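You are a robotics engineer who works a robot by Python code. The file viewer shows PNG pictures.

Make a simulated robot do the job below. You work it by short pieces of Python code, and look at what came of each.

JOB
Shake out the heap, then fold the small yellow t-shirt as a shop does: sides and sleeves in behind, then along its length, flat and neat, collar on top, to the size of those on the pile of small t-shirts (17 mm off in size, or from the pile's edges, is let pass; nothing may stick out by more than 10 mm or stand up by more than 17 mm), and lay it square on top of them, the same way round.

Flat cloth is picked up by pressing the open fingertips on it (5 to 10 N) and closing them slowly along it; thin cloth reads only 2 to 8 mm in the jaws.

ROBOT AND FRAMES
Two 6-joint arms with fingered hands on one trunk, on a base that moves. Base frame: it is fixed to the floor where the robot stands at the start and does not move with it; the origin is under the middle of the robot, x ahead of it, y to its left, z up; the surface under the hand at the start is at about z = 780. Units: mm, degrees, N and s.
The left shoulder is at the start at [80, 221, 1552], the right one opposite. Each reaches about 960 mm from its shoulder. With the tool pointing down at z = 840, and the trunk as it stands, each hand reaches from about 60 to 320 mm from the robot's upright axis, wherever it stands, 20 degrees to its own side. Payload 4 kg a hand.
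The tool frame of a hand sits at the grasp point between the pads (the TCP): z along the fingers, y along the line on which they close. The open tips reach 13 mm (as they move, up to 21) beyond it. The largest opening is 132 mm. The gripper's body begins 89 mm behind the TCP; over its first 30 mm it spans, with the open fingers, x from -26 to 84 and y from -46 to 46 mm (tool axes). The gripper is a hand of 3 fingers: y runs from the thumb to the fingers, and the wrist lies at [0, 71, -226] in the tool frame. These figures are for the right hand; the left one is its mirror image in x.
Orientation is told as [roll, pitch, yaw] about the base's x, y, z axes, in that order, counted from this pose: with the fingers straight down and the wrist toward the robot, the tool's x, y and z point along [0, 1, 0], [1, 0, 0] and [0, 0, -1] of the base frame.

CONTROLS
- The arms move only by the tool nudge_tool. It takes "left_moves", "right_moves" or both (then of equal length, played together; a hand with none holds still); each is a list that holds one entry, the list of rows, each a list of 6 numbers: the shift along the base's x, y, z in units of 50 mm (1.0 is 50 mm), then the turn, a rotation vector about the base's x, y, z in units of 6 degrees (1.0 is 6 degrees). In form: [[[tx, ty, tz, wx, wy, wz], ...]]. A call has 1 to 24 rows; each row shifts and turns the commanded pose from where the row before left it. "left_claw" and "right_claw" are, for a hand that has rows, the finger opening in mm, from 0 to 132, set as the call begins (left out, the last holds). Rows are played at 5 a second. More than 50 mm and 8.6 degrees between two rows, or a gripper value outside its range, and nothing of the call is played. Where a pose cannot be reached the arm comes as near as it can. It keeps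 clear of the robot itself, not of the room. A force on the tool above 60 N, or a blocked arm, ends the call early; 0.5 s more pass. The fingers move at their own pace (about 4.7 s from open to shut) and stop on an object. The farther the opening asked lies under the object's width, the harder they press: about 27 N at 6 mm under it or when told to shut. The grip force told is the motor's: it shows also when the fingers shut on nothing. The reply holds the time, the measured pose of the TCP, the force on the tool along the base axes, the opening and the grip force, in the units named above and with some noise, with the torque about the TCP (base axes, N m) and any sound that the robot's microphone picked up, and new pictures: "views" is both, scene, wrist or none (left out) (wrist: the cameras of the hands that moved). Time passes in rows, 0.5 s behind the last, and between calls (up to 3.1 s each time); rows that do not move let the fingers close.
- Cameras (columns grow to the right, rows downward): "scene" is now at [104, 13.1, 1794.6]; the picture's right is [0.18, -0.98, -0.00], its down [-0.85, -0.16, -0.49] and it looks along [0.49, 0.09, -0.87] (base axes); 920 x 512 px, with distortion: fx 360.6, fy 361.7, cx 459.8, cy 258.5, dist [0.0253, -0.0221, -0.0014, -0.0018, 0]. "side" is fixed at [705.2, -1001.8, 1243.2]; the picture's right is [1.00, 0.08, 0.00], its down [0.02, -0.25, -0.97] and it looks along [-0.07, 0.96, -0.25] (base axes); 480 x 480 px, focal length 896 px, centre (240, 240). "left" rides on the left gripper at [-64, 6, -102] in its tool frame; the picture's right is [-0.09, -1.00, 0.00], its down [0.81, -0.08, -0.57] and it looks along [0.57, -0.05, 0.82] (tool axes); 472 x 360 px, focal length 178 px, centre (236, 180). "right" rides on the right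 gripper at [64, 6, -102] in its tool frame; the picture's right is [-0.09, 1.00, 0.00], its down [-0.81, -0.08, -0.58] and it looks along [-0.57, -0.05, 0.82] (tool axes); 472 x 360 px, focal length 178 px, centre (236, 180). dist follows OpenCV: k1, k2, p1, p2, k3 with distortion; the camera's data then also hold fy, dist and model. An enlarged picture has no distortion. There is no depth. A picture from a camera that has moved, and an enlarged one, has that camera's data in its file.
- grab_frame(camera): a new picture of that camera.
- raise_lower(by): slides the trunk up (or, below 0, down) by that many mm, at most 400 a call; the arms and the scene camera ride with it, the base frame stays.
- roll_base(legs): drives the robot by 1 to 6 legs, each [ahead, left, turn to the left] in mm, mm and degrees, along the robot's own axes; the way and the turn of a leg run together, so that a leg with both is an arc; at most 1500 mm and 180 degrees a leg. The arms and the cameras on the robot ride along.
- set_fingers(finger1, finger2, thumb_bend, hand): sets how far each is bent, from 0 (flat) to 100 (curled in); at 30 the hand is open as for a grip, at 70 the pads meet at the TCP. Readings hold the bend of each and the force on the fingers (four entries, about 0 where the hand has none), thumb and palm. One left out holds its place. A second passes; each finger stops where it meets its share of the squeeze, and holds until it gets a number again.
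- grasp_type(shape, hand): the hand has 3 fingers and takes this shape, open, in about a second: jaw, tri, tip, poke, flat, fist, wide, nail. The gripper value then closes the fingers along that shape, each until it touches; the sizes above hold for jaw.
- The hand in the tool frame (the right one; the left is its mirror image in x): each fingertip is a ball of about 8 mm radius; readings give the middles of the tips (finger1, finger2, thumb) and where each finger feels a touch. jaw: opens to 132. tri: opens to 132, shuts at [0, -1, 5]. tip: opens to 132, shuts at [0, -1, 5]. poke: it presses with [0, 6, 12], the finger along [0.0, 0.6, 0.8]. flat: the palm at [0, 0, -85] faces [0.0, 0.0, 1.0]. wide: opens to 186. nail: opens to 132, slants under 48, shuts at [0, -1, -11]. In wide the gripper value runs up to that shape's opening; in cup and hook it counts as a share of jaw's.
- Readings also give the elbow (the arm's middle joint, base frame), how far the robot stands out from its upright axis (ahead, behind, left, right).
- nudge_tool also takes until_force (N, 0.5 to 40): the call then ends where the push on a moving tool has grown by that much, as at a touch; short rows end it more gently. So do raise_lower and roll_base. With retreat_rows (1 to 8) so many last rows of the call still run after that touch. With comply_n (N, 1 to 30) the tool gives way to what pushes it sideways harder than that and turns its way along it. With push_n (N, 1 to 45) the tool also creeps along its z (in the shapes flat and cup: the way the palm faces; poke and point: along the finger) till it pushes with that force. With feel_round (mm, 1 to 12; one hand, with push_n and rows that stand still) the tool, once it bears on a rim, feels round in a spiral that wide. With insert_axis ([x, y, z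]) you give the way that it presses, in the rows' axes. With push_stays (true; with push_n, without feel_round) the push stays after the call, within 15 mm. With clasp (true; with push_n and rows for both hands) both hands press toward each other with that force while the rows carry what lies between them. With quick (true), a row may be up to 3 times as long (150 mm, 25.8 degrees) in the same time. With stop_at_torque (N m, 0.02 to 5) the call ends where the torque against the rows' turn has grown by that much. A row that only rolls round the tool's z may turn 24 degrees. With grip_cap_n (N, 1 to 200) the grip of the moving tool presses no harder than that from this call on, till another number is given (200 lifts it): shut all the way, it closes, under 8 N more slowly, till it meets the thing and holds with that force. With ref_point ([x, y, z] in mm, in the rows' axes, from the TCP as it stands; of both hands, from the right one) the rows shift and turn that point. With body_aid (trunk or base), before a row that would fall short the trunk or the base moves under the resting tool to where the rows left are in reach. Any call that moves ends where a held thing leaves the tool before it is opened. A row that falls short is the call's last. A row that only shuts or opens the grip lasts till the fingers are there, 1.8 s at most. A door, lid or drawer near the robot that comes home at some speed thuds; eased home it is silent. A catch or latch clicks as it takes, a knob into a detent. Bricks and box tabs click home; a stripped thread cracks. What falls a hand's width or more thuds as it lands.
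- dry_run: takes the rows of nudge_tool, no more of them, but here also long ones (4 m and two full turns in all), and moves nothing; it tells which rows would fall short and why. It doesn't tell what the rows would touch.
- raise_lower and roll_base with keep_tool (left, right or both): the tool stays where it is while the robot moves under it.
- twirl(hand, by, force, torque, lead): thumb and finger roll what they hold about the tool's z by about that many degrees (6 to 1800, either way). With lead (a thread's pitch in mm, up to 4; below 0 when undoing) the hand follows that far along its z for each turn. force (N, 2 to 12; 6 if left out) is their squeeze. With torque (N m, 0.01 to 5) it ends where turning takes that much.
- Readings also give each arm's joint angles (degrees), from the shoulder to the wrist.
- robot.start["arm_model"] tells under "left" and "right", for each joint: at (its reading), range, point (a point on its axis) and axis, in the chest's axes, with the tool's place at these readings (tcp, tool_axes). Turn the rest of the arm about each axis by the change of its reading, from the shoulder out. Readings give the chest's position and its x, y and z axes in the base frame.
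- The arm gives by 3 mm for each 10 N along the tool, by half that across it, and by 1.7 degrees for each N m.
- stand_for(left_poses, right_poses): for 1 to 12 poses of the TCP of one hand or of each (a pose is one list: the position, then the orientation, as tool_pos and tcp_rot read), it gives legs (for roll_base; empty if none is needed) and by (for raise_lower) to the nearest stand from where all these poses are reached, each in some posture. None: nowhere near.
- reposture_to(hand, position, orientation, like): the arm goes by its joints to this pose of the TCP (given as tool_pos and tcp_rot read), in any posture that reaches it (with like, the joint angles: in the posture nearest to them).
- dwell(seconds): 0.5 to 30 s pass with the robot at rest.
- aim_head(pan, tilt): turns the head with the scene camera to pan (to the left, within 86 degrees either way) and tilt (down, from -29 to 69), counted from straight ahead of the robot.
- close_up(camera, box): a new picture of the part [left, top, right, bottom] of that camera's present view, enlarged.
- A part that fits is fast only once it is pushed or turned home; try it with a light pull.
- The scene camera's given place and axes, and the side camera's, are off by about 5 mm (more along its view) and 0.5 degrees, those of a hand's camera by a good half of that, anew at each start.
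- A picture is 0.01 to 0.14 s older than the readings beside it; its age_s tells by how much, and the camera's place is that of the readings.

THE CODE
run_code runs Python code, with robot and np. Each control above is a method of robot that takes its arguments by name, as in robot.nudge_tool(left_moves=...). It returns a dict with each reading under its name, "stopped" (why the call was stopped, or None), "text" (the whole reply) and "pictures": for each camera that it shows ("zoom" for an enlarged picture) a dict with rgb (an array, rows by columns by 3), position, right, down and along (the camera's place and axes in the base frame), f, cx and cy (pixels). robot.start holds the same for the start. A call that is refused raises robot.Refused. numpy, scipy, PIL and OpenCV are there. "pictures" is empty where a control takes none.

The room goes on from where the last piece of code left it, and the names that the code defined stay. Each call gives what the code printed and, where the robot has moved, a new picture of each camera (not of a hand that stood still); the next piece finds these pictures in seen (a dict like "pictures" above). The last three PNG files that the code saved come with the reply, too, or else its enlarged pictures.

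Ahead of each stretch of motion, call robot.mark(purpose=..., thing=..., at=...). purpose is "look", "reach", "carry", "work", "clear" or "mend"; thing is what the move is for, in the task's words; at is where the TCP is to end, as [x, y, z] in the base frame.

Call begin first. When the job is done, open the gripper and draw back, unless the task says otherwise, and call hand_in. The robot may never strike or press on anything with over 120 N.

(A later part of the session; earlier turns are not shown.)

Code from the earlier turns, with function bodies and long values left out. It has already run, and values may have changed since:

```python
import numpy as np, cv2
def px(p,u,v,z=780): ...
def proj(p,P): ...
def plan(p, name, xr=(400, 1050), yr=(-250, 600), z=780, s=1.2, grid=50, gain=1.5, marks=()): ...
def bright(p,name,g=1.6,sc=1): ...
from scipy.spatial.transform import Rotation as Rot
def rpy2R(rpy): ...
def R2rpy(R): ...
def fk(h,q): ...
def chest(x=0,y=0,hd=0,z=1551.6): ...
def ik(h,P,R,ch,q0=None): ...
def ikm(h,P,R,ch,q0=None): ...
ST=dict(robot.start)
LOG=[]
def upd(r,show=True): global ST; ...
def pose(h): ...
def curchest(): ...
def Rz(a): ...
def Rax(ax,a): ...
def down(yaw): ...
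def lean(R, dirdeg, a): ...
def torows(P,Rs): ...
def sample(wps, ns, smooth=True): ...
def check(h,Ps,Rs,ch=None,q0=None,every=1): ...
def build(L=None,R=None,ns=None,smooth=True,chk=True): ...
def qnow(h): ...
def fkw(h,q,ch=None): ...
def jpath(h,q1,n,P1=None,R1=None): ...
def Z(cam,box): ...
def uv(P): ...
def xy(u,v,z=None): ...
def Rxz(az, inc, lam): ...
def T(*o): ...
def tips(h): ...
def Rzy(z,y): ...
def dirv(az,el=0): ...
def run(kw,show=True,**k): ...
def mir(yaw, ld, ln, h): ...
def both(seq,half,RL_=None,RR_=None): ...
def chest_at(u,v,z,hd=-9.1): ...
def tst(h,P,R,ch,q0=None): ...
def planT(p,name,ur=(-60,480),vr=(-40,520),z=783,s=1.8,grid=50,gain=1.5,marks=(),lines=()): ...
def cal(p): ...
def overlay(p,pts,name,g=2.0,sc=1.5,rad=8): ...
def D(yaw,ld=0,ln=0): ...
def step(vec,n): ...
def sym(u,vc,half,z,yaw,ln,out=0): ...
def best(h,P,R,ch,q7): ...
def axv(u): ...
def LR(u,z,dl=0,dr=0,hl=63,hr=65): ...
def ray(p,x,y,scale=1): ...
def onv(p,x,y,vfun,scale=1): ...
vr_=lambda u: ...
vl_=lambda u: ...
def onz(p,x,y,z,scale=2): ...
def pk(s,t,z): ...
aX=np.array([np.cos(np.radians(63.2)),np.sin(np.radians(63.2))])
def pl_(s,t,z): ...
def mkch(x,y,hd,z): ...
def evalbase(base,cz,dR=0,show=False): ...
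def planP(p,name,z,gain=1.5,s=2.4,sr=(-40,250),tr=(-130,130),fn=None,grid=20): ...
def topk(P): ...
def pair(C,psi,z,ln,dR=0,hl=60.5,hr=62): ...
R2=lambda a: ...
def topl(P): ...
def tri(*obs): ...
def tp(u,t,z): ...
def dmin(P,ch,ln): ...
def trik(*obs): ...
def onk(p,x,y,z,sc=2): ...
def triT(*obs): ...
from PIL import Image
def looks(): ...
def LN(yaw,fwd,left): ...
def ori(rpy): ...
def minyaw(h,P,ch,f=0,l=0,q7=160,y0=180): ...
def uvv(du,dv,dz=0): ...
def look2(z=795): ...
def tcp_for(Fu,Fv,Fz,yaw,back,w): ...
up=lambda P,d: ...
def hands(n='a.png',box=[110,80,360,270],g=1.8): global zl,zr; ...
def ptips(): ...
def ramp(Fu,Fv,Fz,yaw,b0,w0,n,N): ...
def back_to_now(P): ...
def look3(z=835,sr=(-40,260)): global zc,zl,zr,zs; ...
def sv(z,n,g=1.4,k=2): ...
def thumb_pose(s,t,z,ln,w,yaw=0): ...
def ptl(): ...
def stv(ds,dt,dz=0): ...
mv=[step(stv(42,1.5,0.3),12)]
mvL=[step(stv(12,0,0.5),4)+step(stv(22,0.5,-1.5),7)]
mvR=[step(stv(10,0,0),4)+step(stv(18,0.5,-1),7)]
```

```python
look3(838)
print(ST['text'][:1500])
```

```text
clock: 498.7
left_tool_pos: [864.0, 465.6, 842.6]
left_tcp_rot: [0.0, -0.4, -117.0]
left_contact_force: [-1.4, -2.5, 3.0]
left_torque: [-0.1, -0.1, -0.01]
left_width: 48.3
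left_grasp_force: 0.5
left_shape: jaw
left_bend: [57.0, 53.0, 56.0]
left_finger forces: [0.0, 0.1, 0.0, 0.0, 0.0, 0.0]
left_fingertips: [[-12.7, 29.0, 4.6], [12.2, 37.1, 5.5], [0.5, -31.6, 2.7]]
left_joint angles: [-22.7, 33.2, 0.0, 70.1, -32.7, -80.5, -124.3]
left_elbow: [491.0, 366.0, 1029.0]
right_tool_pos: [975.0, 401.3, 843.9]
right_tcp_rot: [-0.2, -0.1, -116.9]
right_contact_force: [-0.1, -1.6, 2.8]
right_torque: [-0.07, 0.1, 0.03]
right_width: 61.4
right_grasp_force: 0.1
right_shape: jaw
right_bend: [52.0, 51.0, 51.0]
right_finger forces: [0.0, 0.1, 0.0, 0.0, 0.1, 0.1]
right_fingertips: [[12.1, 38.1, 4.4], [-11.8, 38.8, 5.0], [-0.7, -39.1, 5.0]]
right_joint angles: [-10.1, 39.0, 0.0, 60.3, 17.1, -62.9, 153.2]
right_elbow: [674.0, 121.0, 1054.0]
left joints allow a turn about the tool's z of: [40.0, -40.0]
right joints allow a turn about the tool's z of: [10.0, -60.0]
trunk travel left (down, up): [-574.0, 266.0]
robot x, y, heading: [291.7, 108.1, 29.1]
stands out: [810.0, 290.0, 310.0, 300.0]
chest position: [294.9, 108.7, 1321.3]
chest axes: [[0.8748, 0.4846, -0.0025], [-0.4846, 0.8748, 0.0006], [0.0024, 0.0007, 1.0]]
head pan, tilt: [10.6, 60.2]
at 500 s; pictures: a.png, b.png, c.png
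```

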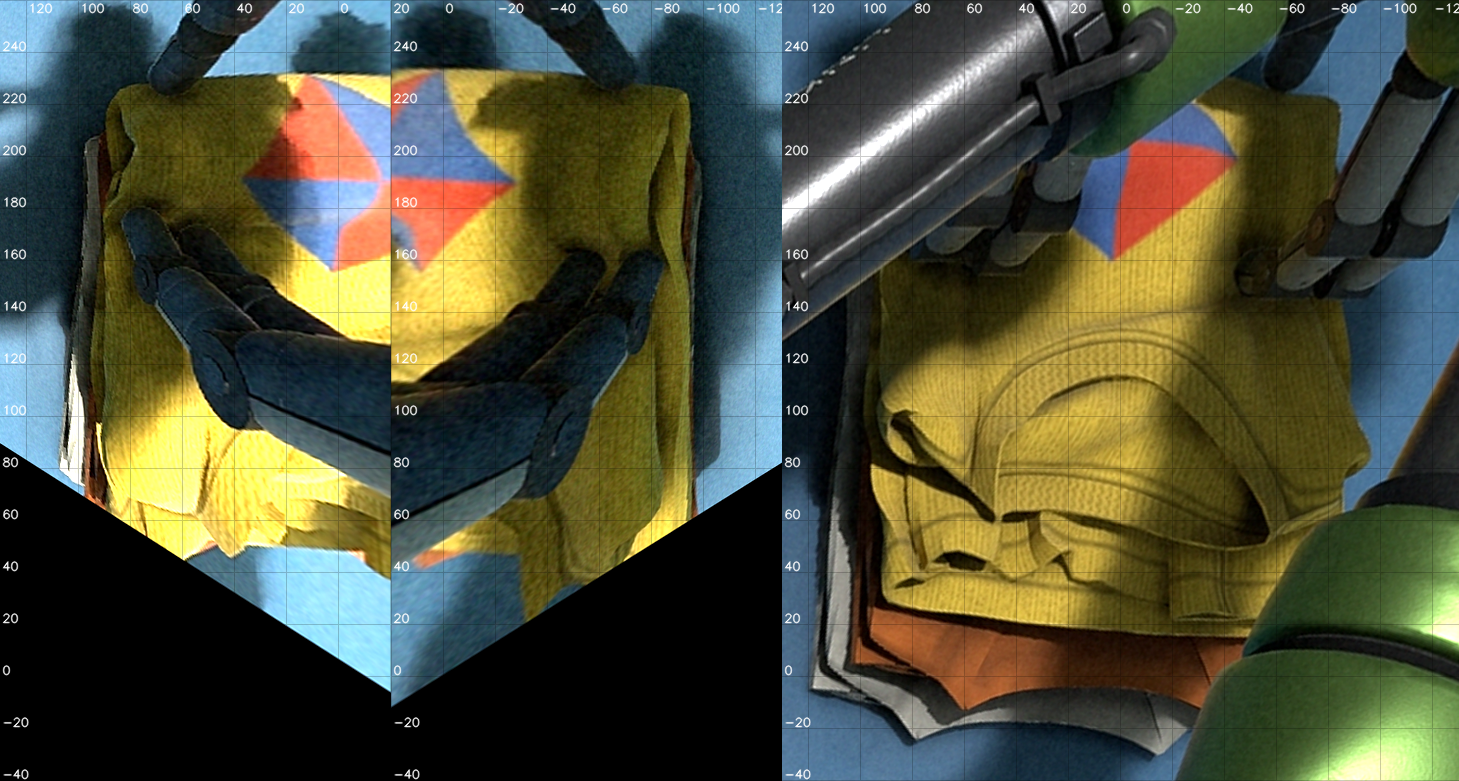

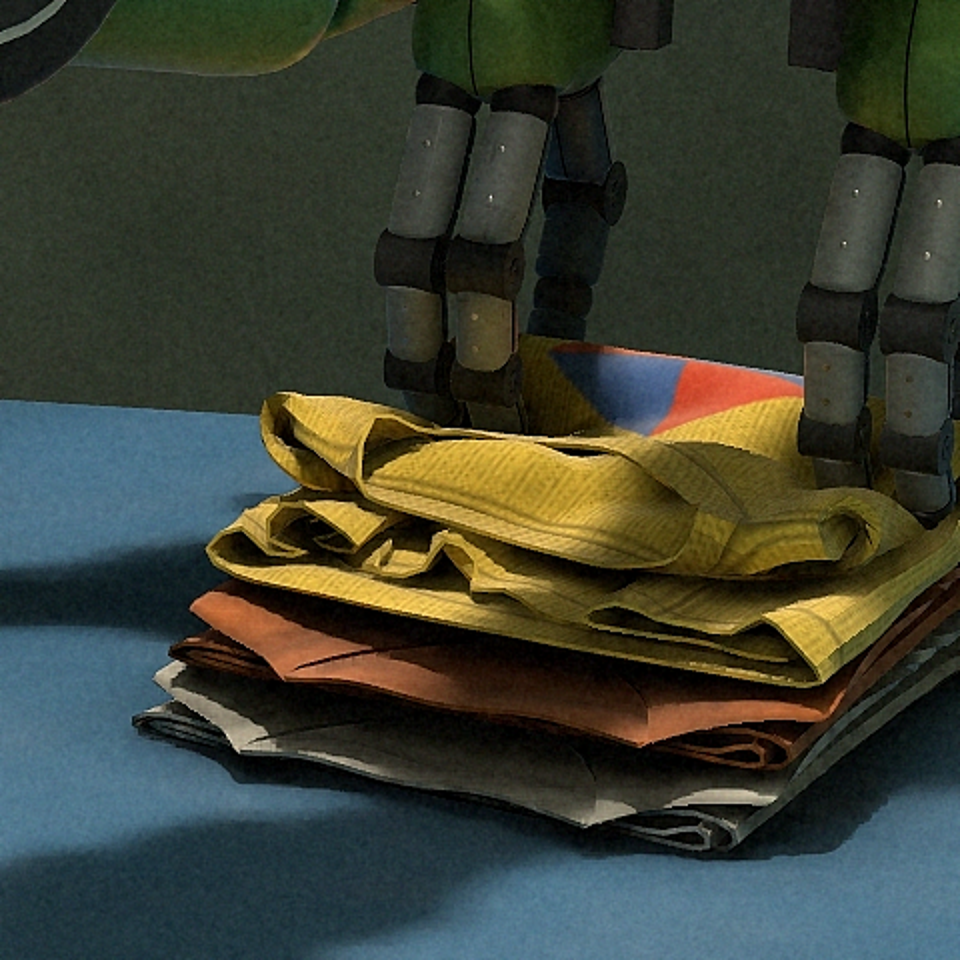

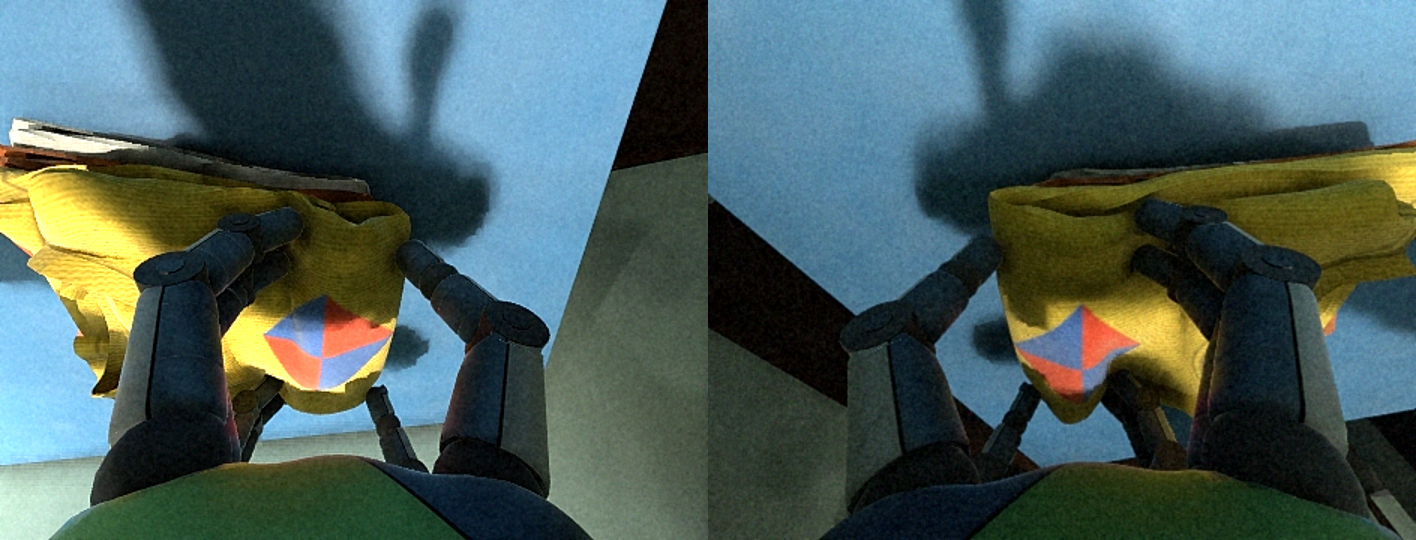

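```python
z1=Z('side',[335,245,415,325]); z2=Z('side',[400,250,480,330]); 
Image.fromarray(np.hstack([sv(z1,None,1.8,1.6),sv(z2,None,2.0,1.6)])).save('a.png')
z3=cal(Z('scene',[500,200,600,290])); sv(z3,'b.png',1.6,1.6)
for i,l in enumerate(LOG[-45:]):
    try:
        o=[]
        for h in('left','right'):
            P=np.array(l[h+'_tool_pos']); R=rpy2R(l[h+'_tcp_rot'])
            ln=np.degrees(np.arcsin(np.dot(R[:2,2],aX)))
            o.append('%s %s ln %.0f yaw %.0f w %.0f Fz %.1f'%(h[0],topl(P).tolist(),ln,l[h+'_tcp_rot'][2],l[h+'_width'],l[h+'_contact_force'][2]))
        print(l['clock'],l.get('robot x, y, heading'),' | '.join(o))
    except Exception as e: print('x',e)
```

```text
352.1 [218.8, 86.1, -8.9] l [-220.5, -97.2, 796.4] ln 0 yaw 169 w 94 Fz 4.0 | r [-381.6, -111.3, 848.1] ln -2 yaw -97 w 0 Fz -0.6
354.0 [218.8, 86.1, -8.9] l [-220.6, -97.1, 796.4] ln 0 yaw 169 w 94 Fz 4.1 | r [-374.6, -106.8, 860.6] ln 13 yaw -94 w 0 Fz -0.4
356.5 [218.8, 86.1, -8.9] l [-220.6, -97.1, 796.5] ln 0 yaw 169 w 94 Fz 3.8 | r [-328.9, -87.4, 845.9] ln 31 yaw -87 w 0 Fz -0.3
359.1 [218.8, 86.1, -8.9] l [-242.3, -103.1, 799.2] ln -0 yaw 173 w 104 Fz -0.3 | r [-328.5, -87.6, 845.9] ln 31 yaw -87 w 0 Fz -0.1
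367.9 [218.8, 86.1, -8.9] l [-207.2, -76.0, 862.3] ln -0 yaw 171 w 104 Fz -0.3 | r [-334.9, -90.4, 817.3] ln 33 yaw -90 w 0 Fz 0.1
370.9 [218.8, 86.1, -8.9] l [-207.4, -76.1, 862.1] ln -0 yaw 171 w 104 Fz -0.2 | r [-346.6, -99.2, 861.6] ln 15 yaw -95 w 37 Fz -0.8
374.9 [218.8, 86.1, -8.9] l [-293.6, -96.7, 815.1] ln -0 yaw -167 w 48 Fz -0.3 | r [-415.3, 68.1, 855.7] ln -0 yaw -98 w 131 Fz 0.0
378.1 [218.8, 86.1, -8.9] l [-291.2, -96.5, 814.0] ln -0 yaw -167 w 0 Fz -0.4 | r [-415.3, 68.1, 855.7] ln -0 yaw -98 w 131 Fz -0.2
380.6 [218.8, 86.1, -8.9] l [-267.7, -92.6, 825.9] ln 11 yaw -175 w 0 Fz -0.3 | r [-415.3, 68.1, 855.7] ln -0 yaw -98 w 131 Fz -0.3
381.6 [218.8, 86.1, -8.9] l [-269.0, -92.5, 813.7] ln 8 yaw -176 w 0 Fz 0.0 | r [-415.3, 68.0, 855.7] ln -0 yaw -98 w 131 Fz -0.1
385.6 [218.8, 86.1, -8.9] l [-186.8, -54.2, 868.0] ln -0 yaw 169 w 54 Fz -0.3 | r [-414.9, 68.3, 855.8] ln -0 yaw -98 w 131 Fz -0.2
389.1 [218.8, 86.1, -8.9] l [-282.0, -96.6, 803.7] ln 0 yaw -179 w 20 Fz -0.2 | r [-415.3, 68.1, 855.7] ln -0 yaw -98 w 131 Fz -0.4
391.9 [218.8, 86.1, -8.9] l [-279.5, -95.0, 804.0] ln 0 yaw -179 w 72 Fz -0.4 | r [-415.2, 68.2, 855.7] ln -0 yaw -98 w 131 Fz -0.4
395.6 [218.8, 86.1, -8.9] l [-151.5, 82.5, 879.7] ln -0 yaw 173 w 72 Fz -0.7 | r [-357.9, 91.0, 804.6] ln -0 yaw -100 w 131 Fz -0.1
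397.5 [218.8, 86.1, -8.9] l [-151.6, 82.6, 879.6] ln -0 yaw 173 w 72 Fz -0.5 | r [-355.4, 92.1, 801.6] ln -0 yaw -100 w 31 Fz 0.2
401.2 [218.8, 86.1, -8.9] l [-151.6, 82.6, 879.6] ln -0 yaw 173 w 72 Fz -0.8 | r [-353.8, 92.5, 802.0] ln 0 yaw -99 w 117 Fz -0.5
403.5 [218.8, 86.1, -8.9] l [-151.7, 82.4, 879.9] ln -0 yaw 173 w 72 Fz -0.5 | r [-345.9, 74.3, 834.2] ln -0 yaw -100 w 117 Fz -0.5
408.1 [218.8, 86.1, -8.9] l [-331.0, 180.0, 827.2] ln 1 yaw 170 w 26 Fz -0.9 | r [-455.1, 139.9, 828.9] ln 4 yaw -159 w 26 Fz -0.3
410.0 [218.8, 86.1, -8.9] l [-335.6, 184.5, 801.0] ln 1 yaw 170 w 26 Fz -0.4 | r [-462.6, 142.6, 800.5] ln 2 yaw -159 w 26 Fz -0.1
411.1 [218.8, 86.1, -8.9] l [-335.8, 183.8, 795.8] ln 1 yaw 170 w 26 Fz 3.1 | r [-462.1, 141.9, 795.6] ln 2 yaw -159 w 26 Fz 5.9
413.1 [218.8, 86.1, -8.9] l [-332.6, 172.8, 796.0] ln 1 yaw 170 w 0 Fz 3.3 | r [-453.3, 134.2, 795.9] ln 2 yaw -159 w 0 Fz 4.2
415.5 [218.8, 86.1, -8.9] l [-327.2, 163.0, 843.2] ln 0 yaw 171 w 0 Fz -0.9 | r [-449.1, 125.4, 841.9] ln 3 yaw -160 w 0 Fz -0.6
421.5 [218.8, 86.1, -8.9] l [-216.8, -127.7, 842.5] ln -3 yaw 172 w 0 Fz -0.8 | r [-339.5, -167.7, 842.7] ln -2 yaw -167 w 0 Fz 0.0
424.5 [218.8, 86.1, -8.9] l [-282.3, 46.6, 914.7] ln -1 yaw 172 w 0 Fz -0.9 | r [-405.6, 11.8, 914.9] ln 1 yaw -163 w 0 Fz -0.7
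428.3 [218.8, 86.1, -8.9] l [-218.9, -118.4, 842.3] ln -4 yaw 173 w 0 Fz -0.6 | r [-347.9, -141.9, 841.7] ln -3 yaw -167 w 0 Fz 0.2
429.7 [218.8, 86.1, -8.9] l [-208.2, -134.0, 837.5] ln -4 yaw 173 w 0 Fz -0.7 | r [-344.1, -150.1, 838.0] ln -2 yaw -167 w 0 Fz -0.1
436.7 [218.8, 86.1, -8.9] l [-184.9, -203.0, 818.1] ln 4 yaw 173 w 28 Fz -0.5 | r [-314.4, -243.8, 818.8] ln 7 yaw -169 w 28 Fz -0.3
438.8 [218.8, 86.1, -8.9] l [-198.8, -167.2, 861.9] ln 1 yaw 172 w 59 Fz -0.7 | r [-330.1, -208.6, 861.9] ln 3 yaw -171 w 59 Fz -0.5
441.0 [218.8, 86.1, -8.9] l [-203.1, -168.8, 802.7] ln -3 yaw 172 w 52 Fz 0.4 | r [-316.8, -209.8, 803.0] ln -4 yaw -169 w 66 Fz 1.2
442.2 [218.8, 86.1, -8.9] l [-203.4, -169.3, 798.3] ln -3 yaw 172 w 52 Fz 7.6 | r [-317.0, -209.3, 799.6] ln -4 yaw -170 w 66 Fz 2.7
445.8 [218.7, 86.1, -8.9] l [-211.2, -148.4, 799.2] ln -6 yaw 172 w 7 Fz 6.9 | r [-334.7, -186.6, 799.6] ln -11 yaw -169 w 9 Fz 6.3
450.7 [218.8, 86.1, -8.9] l [-212.8, -139.4, 851.6] ln -4 yaw 172 w 7 Fz -0.8 | r [-337.3, -178.2, 852.5] ln -7 yaw -169 w 9 Fz -0.7
456.5 [218.8, 86.1, -8.9] l [-229.0, -132.4, 1020.3] ln 5 yaw -155 w 7 Fz -0.7 | r [-308.9, -234.6, 1020.0] ln 5 yaw -149 w 9 Fz -1.2
460.2 [291.7, 108.1, 29.1] l [149.3, 61.9, 1020.3] ln 6 yaw -117 w 6 Fz -1.1 | r [149.4, -68.6, 1019.1] ln 6 yaw -111 w 9 Fz -0.8
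466.6 [291.7, 108.1, 29.1] l [79.3, 61.9, 878.2] ln 26 yaw -117 w 6 Fz -0.7 | r [79.1, -68.8, 878.4] ln 26 yaw -117 w 9 Fz -0.9
469.0 [291.7, 108.1, 29.1] l [63.3, 63.9, 845.5] ln 30 yaw -117 w 6 Fz 1.4 | r [63.9, -67.7, 845.3] ln 30 yaw -117 w 9 Fz 0.9
473.0 [291.7, 108.1, 29.1] l [46.8, 63.5, 861.9] ln -3 yaw -117 w 41 Fz -0.9 | r [47.1, -69.0, 862.4] ln -3 yaw -117 w 49 Fz -0.3
476.8 [291.7, 108.1, 29.1] l [-1.4, 67.4, 853.2] ln -14 yaw -116 w 56 Fz 0.8 | r [12.1, -69.1, 853.7] ln -14 yaw -117 w 55 Fz 1.0
480.1 [291.7, 108.1, 29.1] l [99.5, 75.4, 918.0] ln 8 yaw -117 w 56 Fz -0.9 | r [100.3, -79.8, 916.9] ln 8 yaw -117 w 56 Fz -0.4
482.2 [291.7, 108.1, 29.1] l [140.2, 60.8, 849.8] ln -0 yaw -117 w 56 Fz 0.2 | r [139.8, -67.6, 850.7] ln 0 yaw -117 w 56 Fz 0.6
483.8 [291.7, 108.1, 29.1] l [139.8, 60.6, 845.6] ln -0 yaw -117 w 55 Fz 1.9 | r [139.7, -67.7, 846.5] ln 0 yaw -117 w 56 Fz 2.3
485.4 [291.7, 108.1, 29.1] l [153.7, 62.4, 845.3] ln -0 yaw -117 w 56 Fz 0.7 | r [153.0, -65.4, 846.1] ln -0 yaw -117 w 56 Fz 1.7
491.9 [291.7, 108.1, 29.1] l [128.5, 63.0, 843.6] ln -0 yaw -117 w 56 Fz 2.9 | r [128.4, -65.4, 844.8] ln 0 yaw -117 w 56 Fz 3.4
495.1 [291.7, 108.1, 29.1] l [169.3, 64.1, 843.5] ln -0 yaw -117 w 36 Fz 1.2 | r [168.8, -64.1, 844.5] ln -0 yaw -117 w 55 Fz 2.2
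498.7 [291.7, 108.1, 29.1] l [203.9, 64.4, 842.6] ln -0 yaw -117 w 48 Fz 3.0 | r [196.5, -63.7, 843.9] ln -0 yaw -117 w 61 Fz 2.8
at 500 s; pictures: a.png, b.png
```

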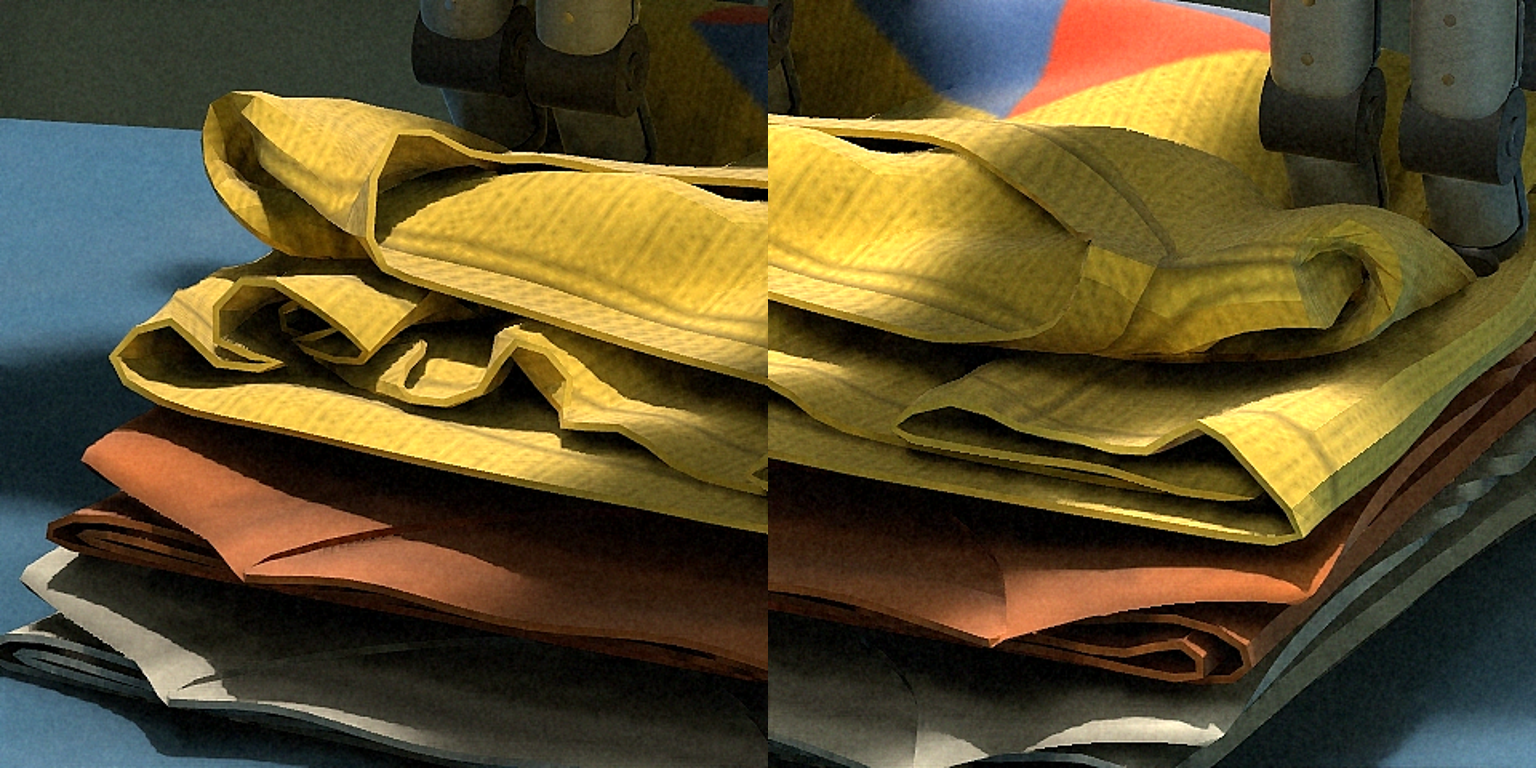

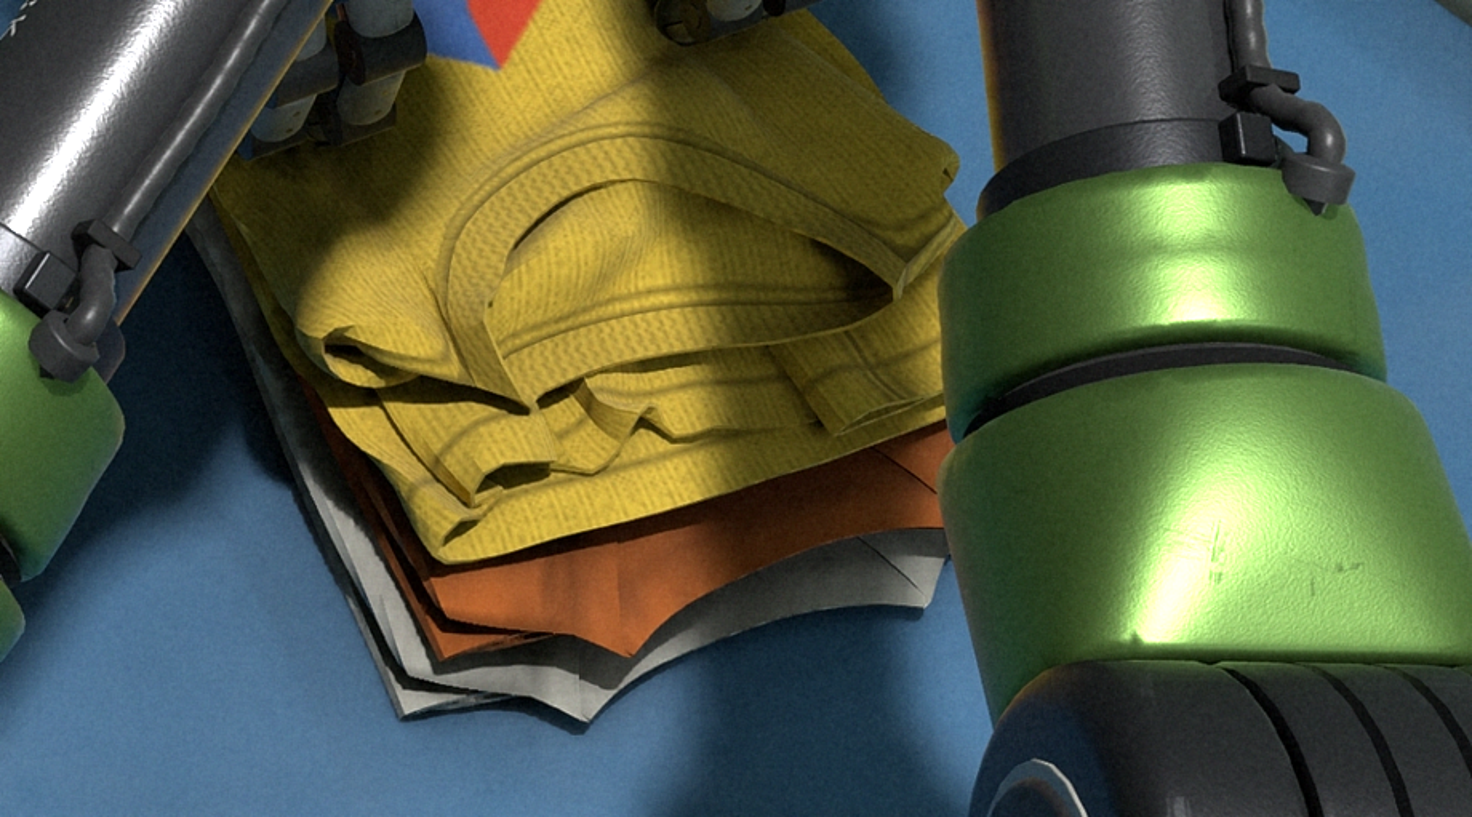

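```python
F={'hemL':(z1,110,357,440,555),'seamL':(z1,362,362,552,470),'ridgeL':(z1,240,282,480,463),'backridge':(z1,515,330,645,410),
'neckL':(z1,368,240,528,410),'shoulderL':(z1,225,97,320,335),'seamR':(z2,129,427,835,433),'neckR':(z2,322,240,905,265),'pileNeckL':(z1,243,578,630,655),'pileShL':(z1,83,458,440,620)}
for k,(p,a,b,c,d) in F.items(): print(k,tri((p,a,b,1.6),(z3,c,d,1.6)))
print(topl(np.array(z3['position'])),topl(np.array(z1['position'])))
```

```text
hemL (array([ 33.5,  87.2, 833. ]), [0.1, 0.1])
seamL (array([ 43.8,  49.1, 835.1]), [1.1, 1.1])
ridgeL (array([ 47.4,  70.6, 844.9]), [0.5, 0.5])
backridge (array([ 45.2,  23.5, 844.5]), [0.3, 0.3])
neckL (array([ 54.3,  53.3, 851.9]), [1.2, 1.2])
shoulderL (array([ 90.9,  94.8, 860.9]), [1.3, 1.3])
seamR (array([ 24.6, -23.6, 833.9]), [0.9, 0.9])
neckR (array([ 46.2, -47.4, 863.6]), [1.9, 1.9])
pileNeckL (array([ -2.7,  48. , 812.8]), [0.8, 0.8])
pileShL (array([ 24.5,  88.8, 817.5]), [1.7, 1.7])
[-283.5  366.9 1564.5] [-1177.5  -455.5  1243.2]
at 500 s; pictures: none, as the robot has not moved
```

```python
def finger_pose(s,t,z,ln,w,yaw=0,roll=0):
    R=lean(down(63.2+180+yaw),63.2+yaw,ln)
    if roll: R=Rot.from_rotvec(np.radians(roll)*np.r_[aX,0]).as_matrix()@R
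    return pl_(s,t,z)-R@np.array([0,w/2+8,5.0]),R
def showtips(P,R,w): return [topl(P+R@np.array(v)).tolist() for v in([12,w/2+8,5],[-12,w/2+8,5],[0,-w/2-8,4])]
PL,RL=pose('left'); PR,RR=pose('right')
Lh=finger_pose(40,54,880,22,76,roll=-12); Rh=finger_pose(32,-66,880,22,76)
print(showtips(*Lh,76),showtips(*Rh,76))
up=np.array([0,0,1.])
L1=(PL+32*up,RL); R1=(PR+32*up,RR)
L2=finger_pose(110,60,890,10,76,roll=-6); R2=finger_pose(105,-65,890,10,76)
kw=build(L=[L1,L2,Lh],R=[R1,R2,Rh],ns=[3,4,4])
print(robot.dry_run(**kw)['text'])
```

```text
[[40.0, 42.3, 882.5], [40.0, 65.7, 877.5], [124.9, 61.4, 914.6]] [[32.0, -78.0, 880.0], [32.0, -54.0, 880.0], [116.9, -66.0, 915.4]]
left rows 11 max step 21 mm 3.4 deg ikerr 0.0 qend [ -41.   17.   98.  -57.  -85. -108.]
right rows 11 max step 22 mm 3.0 deg ikerr 0.0 qend [  1.  12. 105.  34. -65. 145.]
every row is in reach
left fingertips at the last pose, as now bent (base frame): [[795.0, 334.0, 882.0], [814.0, 317.0, 884.0], [826.0, 382.0, 908.0]]
right fingertips at the last pose, as now bent (base frame): [[917.0, 254.0, 881.0], [895.0, 265.0, 881.0], [939.0, 325.0, 912.0]]
at 500 s; pictures: scene, side
```

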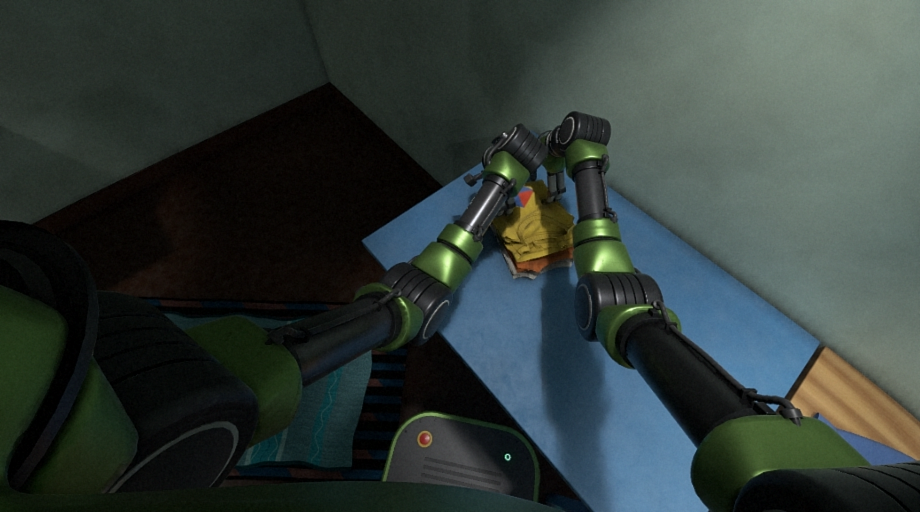

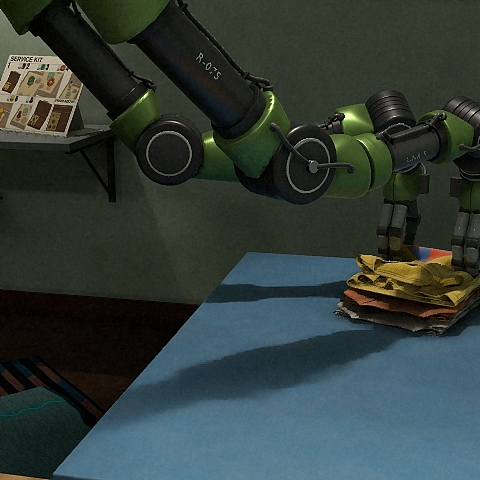

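```python
robot.mark(purpose='reach',thing='hem and shoulders of the yellow t-shirt',at=[float(x) for x in Lh[0]])
r=run(kw,left_claw=76,right_claw=76); ptl()
look3(845)
```

```text
t 502.4 stopped None base [291.7, 108.1, 29.1] chest z 1321.3
  left [813.8, 352.6, 900.7] [13.2, 22.0, -111.8] F [0.4, 0.1, -0.8] w 76.2 g 0.0 q [-42.1, 15.9, 0.0, 98.6, -57.5, -84.7, -107.1]
  right [921.8, 289.7, 901.1] [0.4, 22.1, -116.9] F [0.4, -0.1, -0.3] w 75.8 g 0.1 q [1.0, 11.3, 0.0, 106.1, 33.9, -64.4, 145.4]
left [[40.4, 65.7, 875.8], [40.5, 41.6, 879.8], [124.0, 60.9, 914.5]] [0.0, 0.0, 0.0, 0.0, 0.0, 0.1]
right [[31.9, -78.4, 879.0], [32.2, -54.4, 879.0], [117.5, -67.0, 914.7]] [0.0, 0.0, 0.1, 0.0, 0.1, 0.0]
at 502 s; pictures: scene, right, left, side, a.png, b.png, c.png
```

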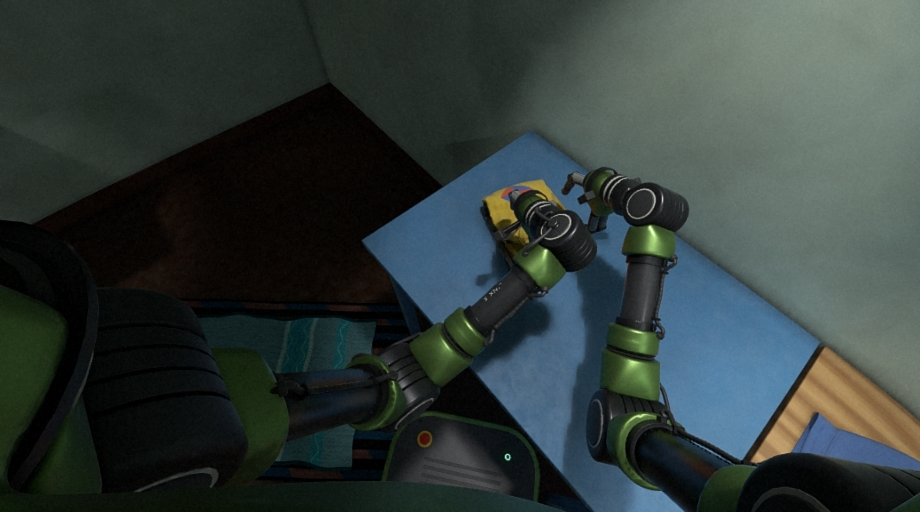

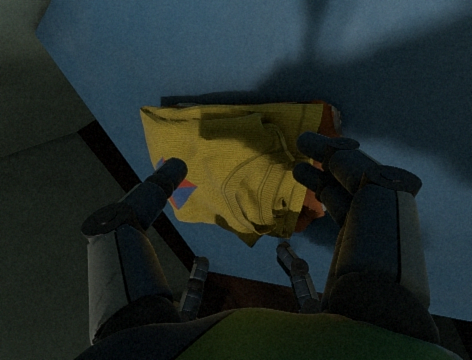

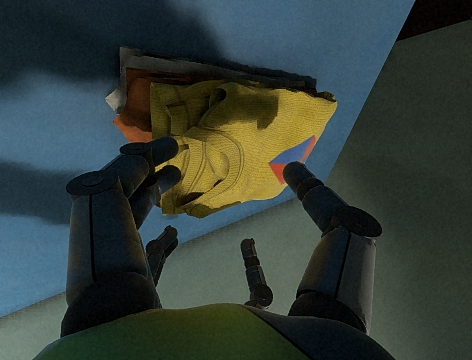

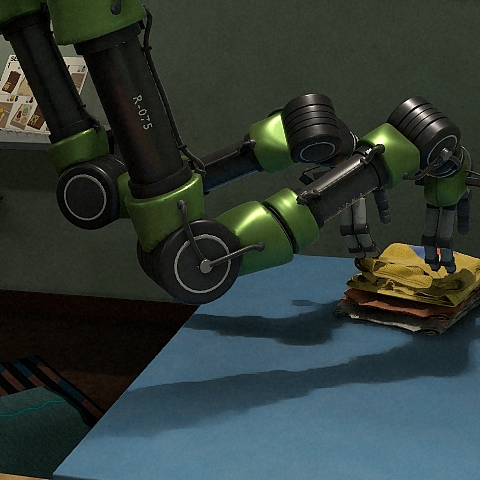

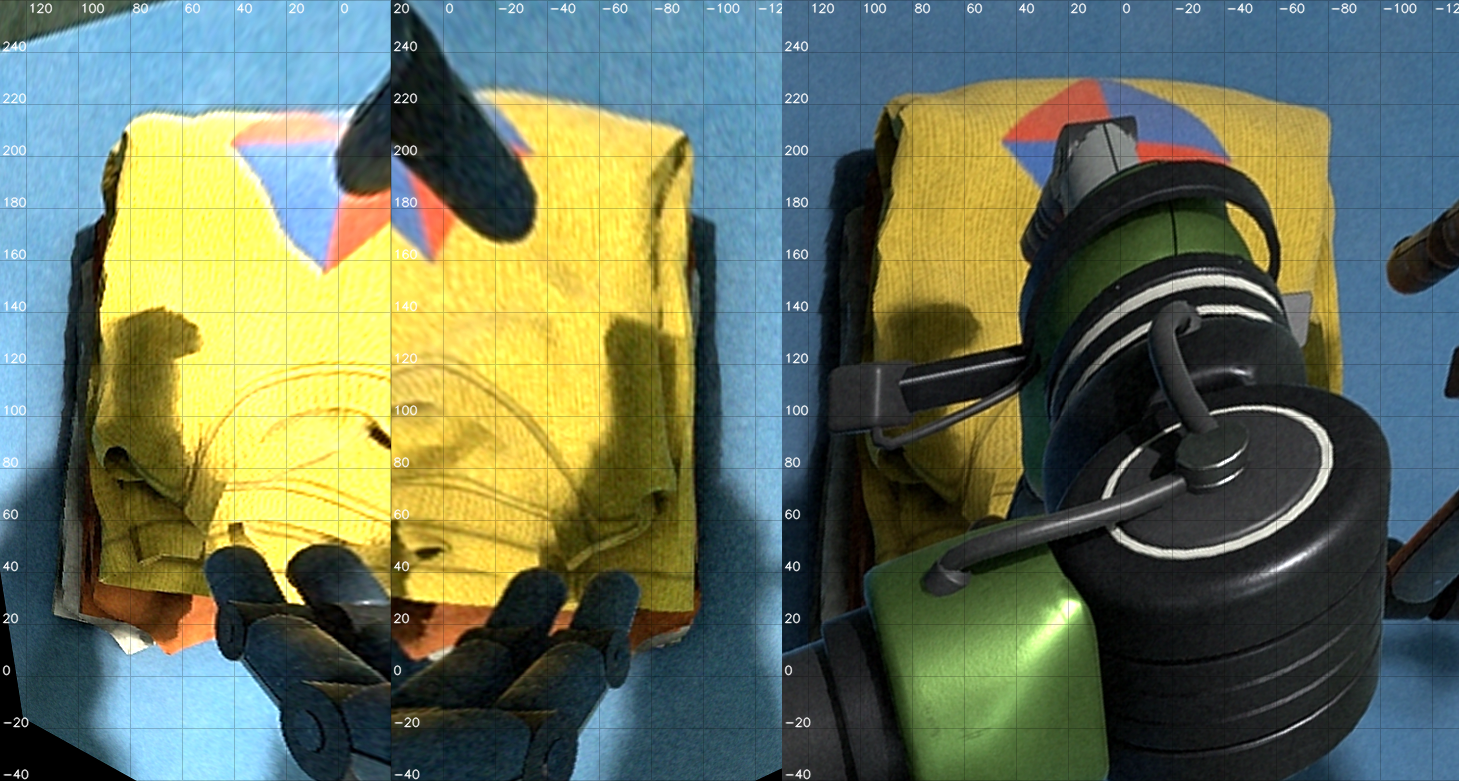

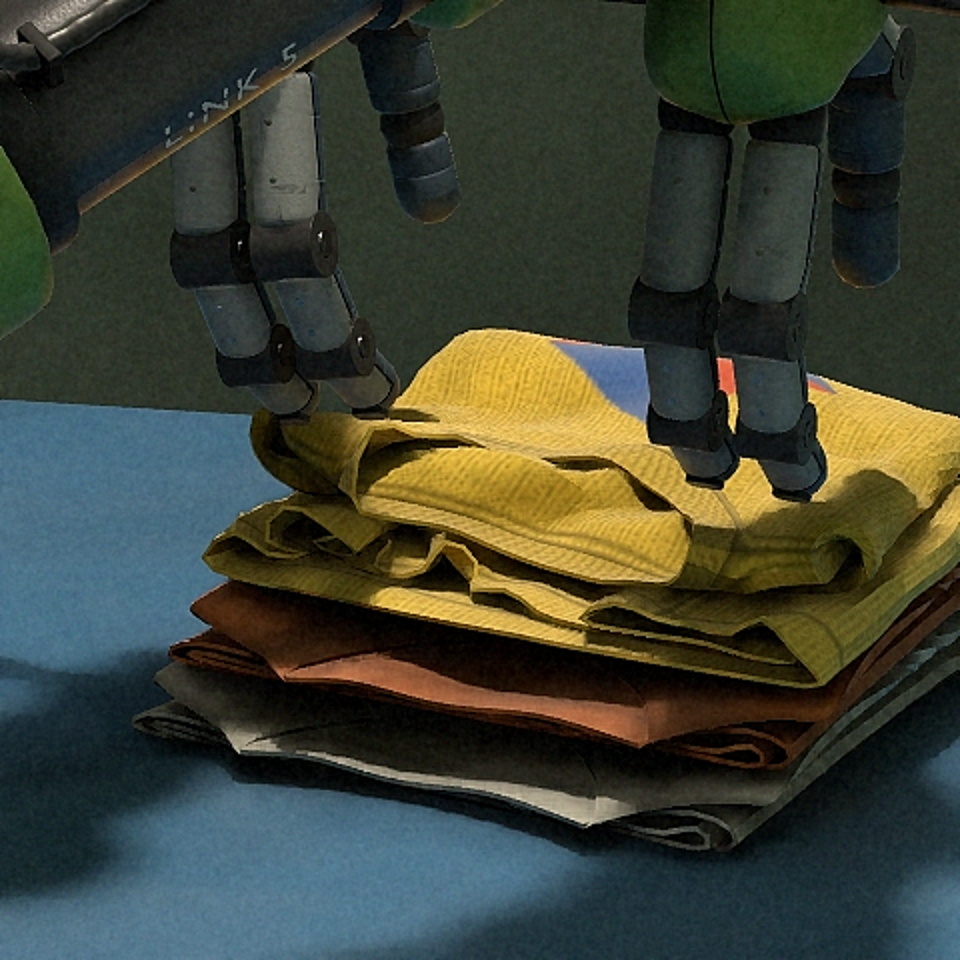

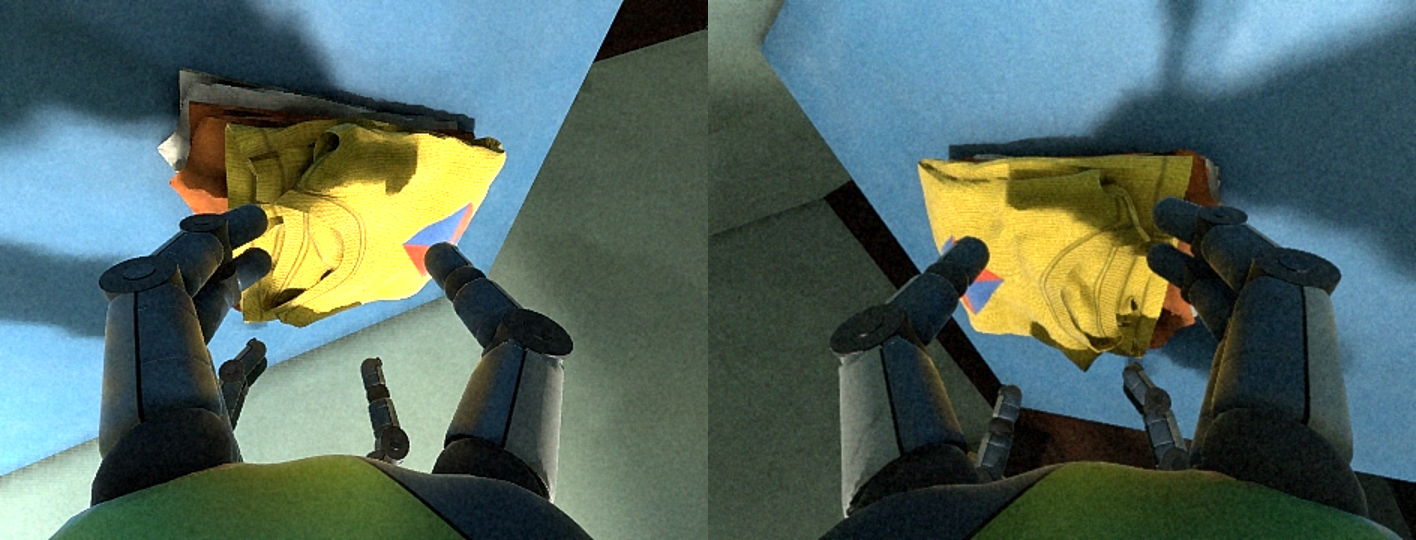

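```python
zl=Z('left',[130,65,250,185]); zr=Z('right',[220,85,340,205])
Image.fromarray(np.hstack([sv(zl,None,1.9,1.6),sv(zr,None,2.2,1.6)])).save('a.png'); print(zl['rgb'].shape)
z1=Z('side',[335,245,415,325]); z2=Z('side',[400,250,480,330]); 
Image.fromarray(np.hstack([sv(z1,None,1.8,1.6),sv(z2,None,2.0,1.6)])).save('b.png')
a=planP(zl,None,838,gain=1.9,s=6,sr=(0,120),tr=(0,110),fn=pl_,grid=10); b=planP(zr,None,838,gain=2.2,s=6,sr=(0,120),tr=(-110,0),fn=pl_,grid=10)
Image.fromarray(np.hstack([a,b])).save('c.png')
print(topl(np.array(zl['position'])),topl(np.array(zr['position'])))
```

```text
(360, 472, 3)
[ 36.1 140.2 977. ] [  29.  -129.3  994.1]
at 502 s; pictures: a.png, b.png, c.png
```

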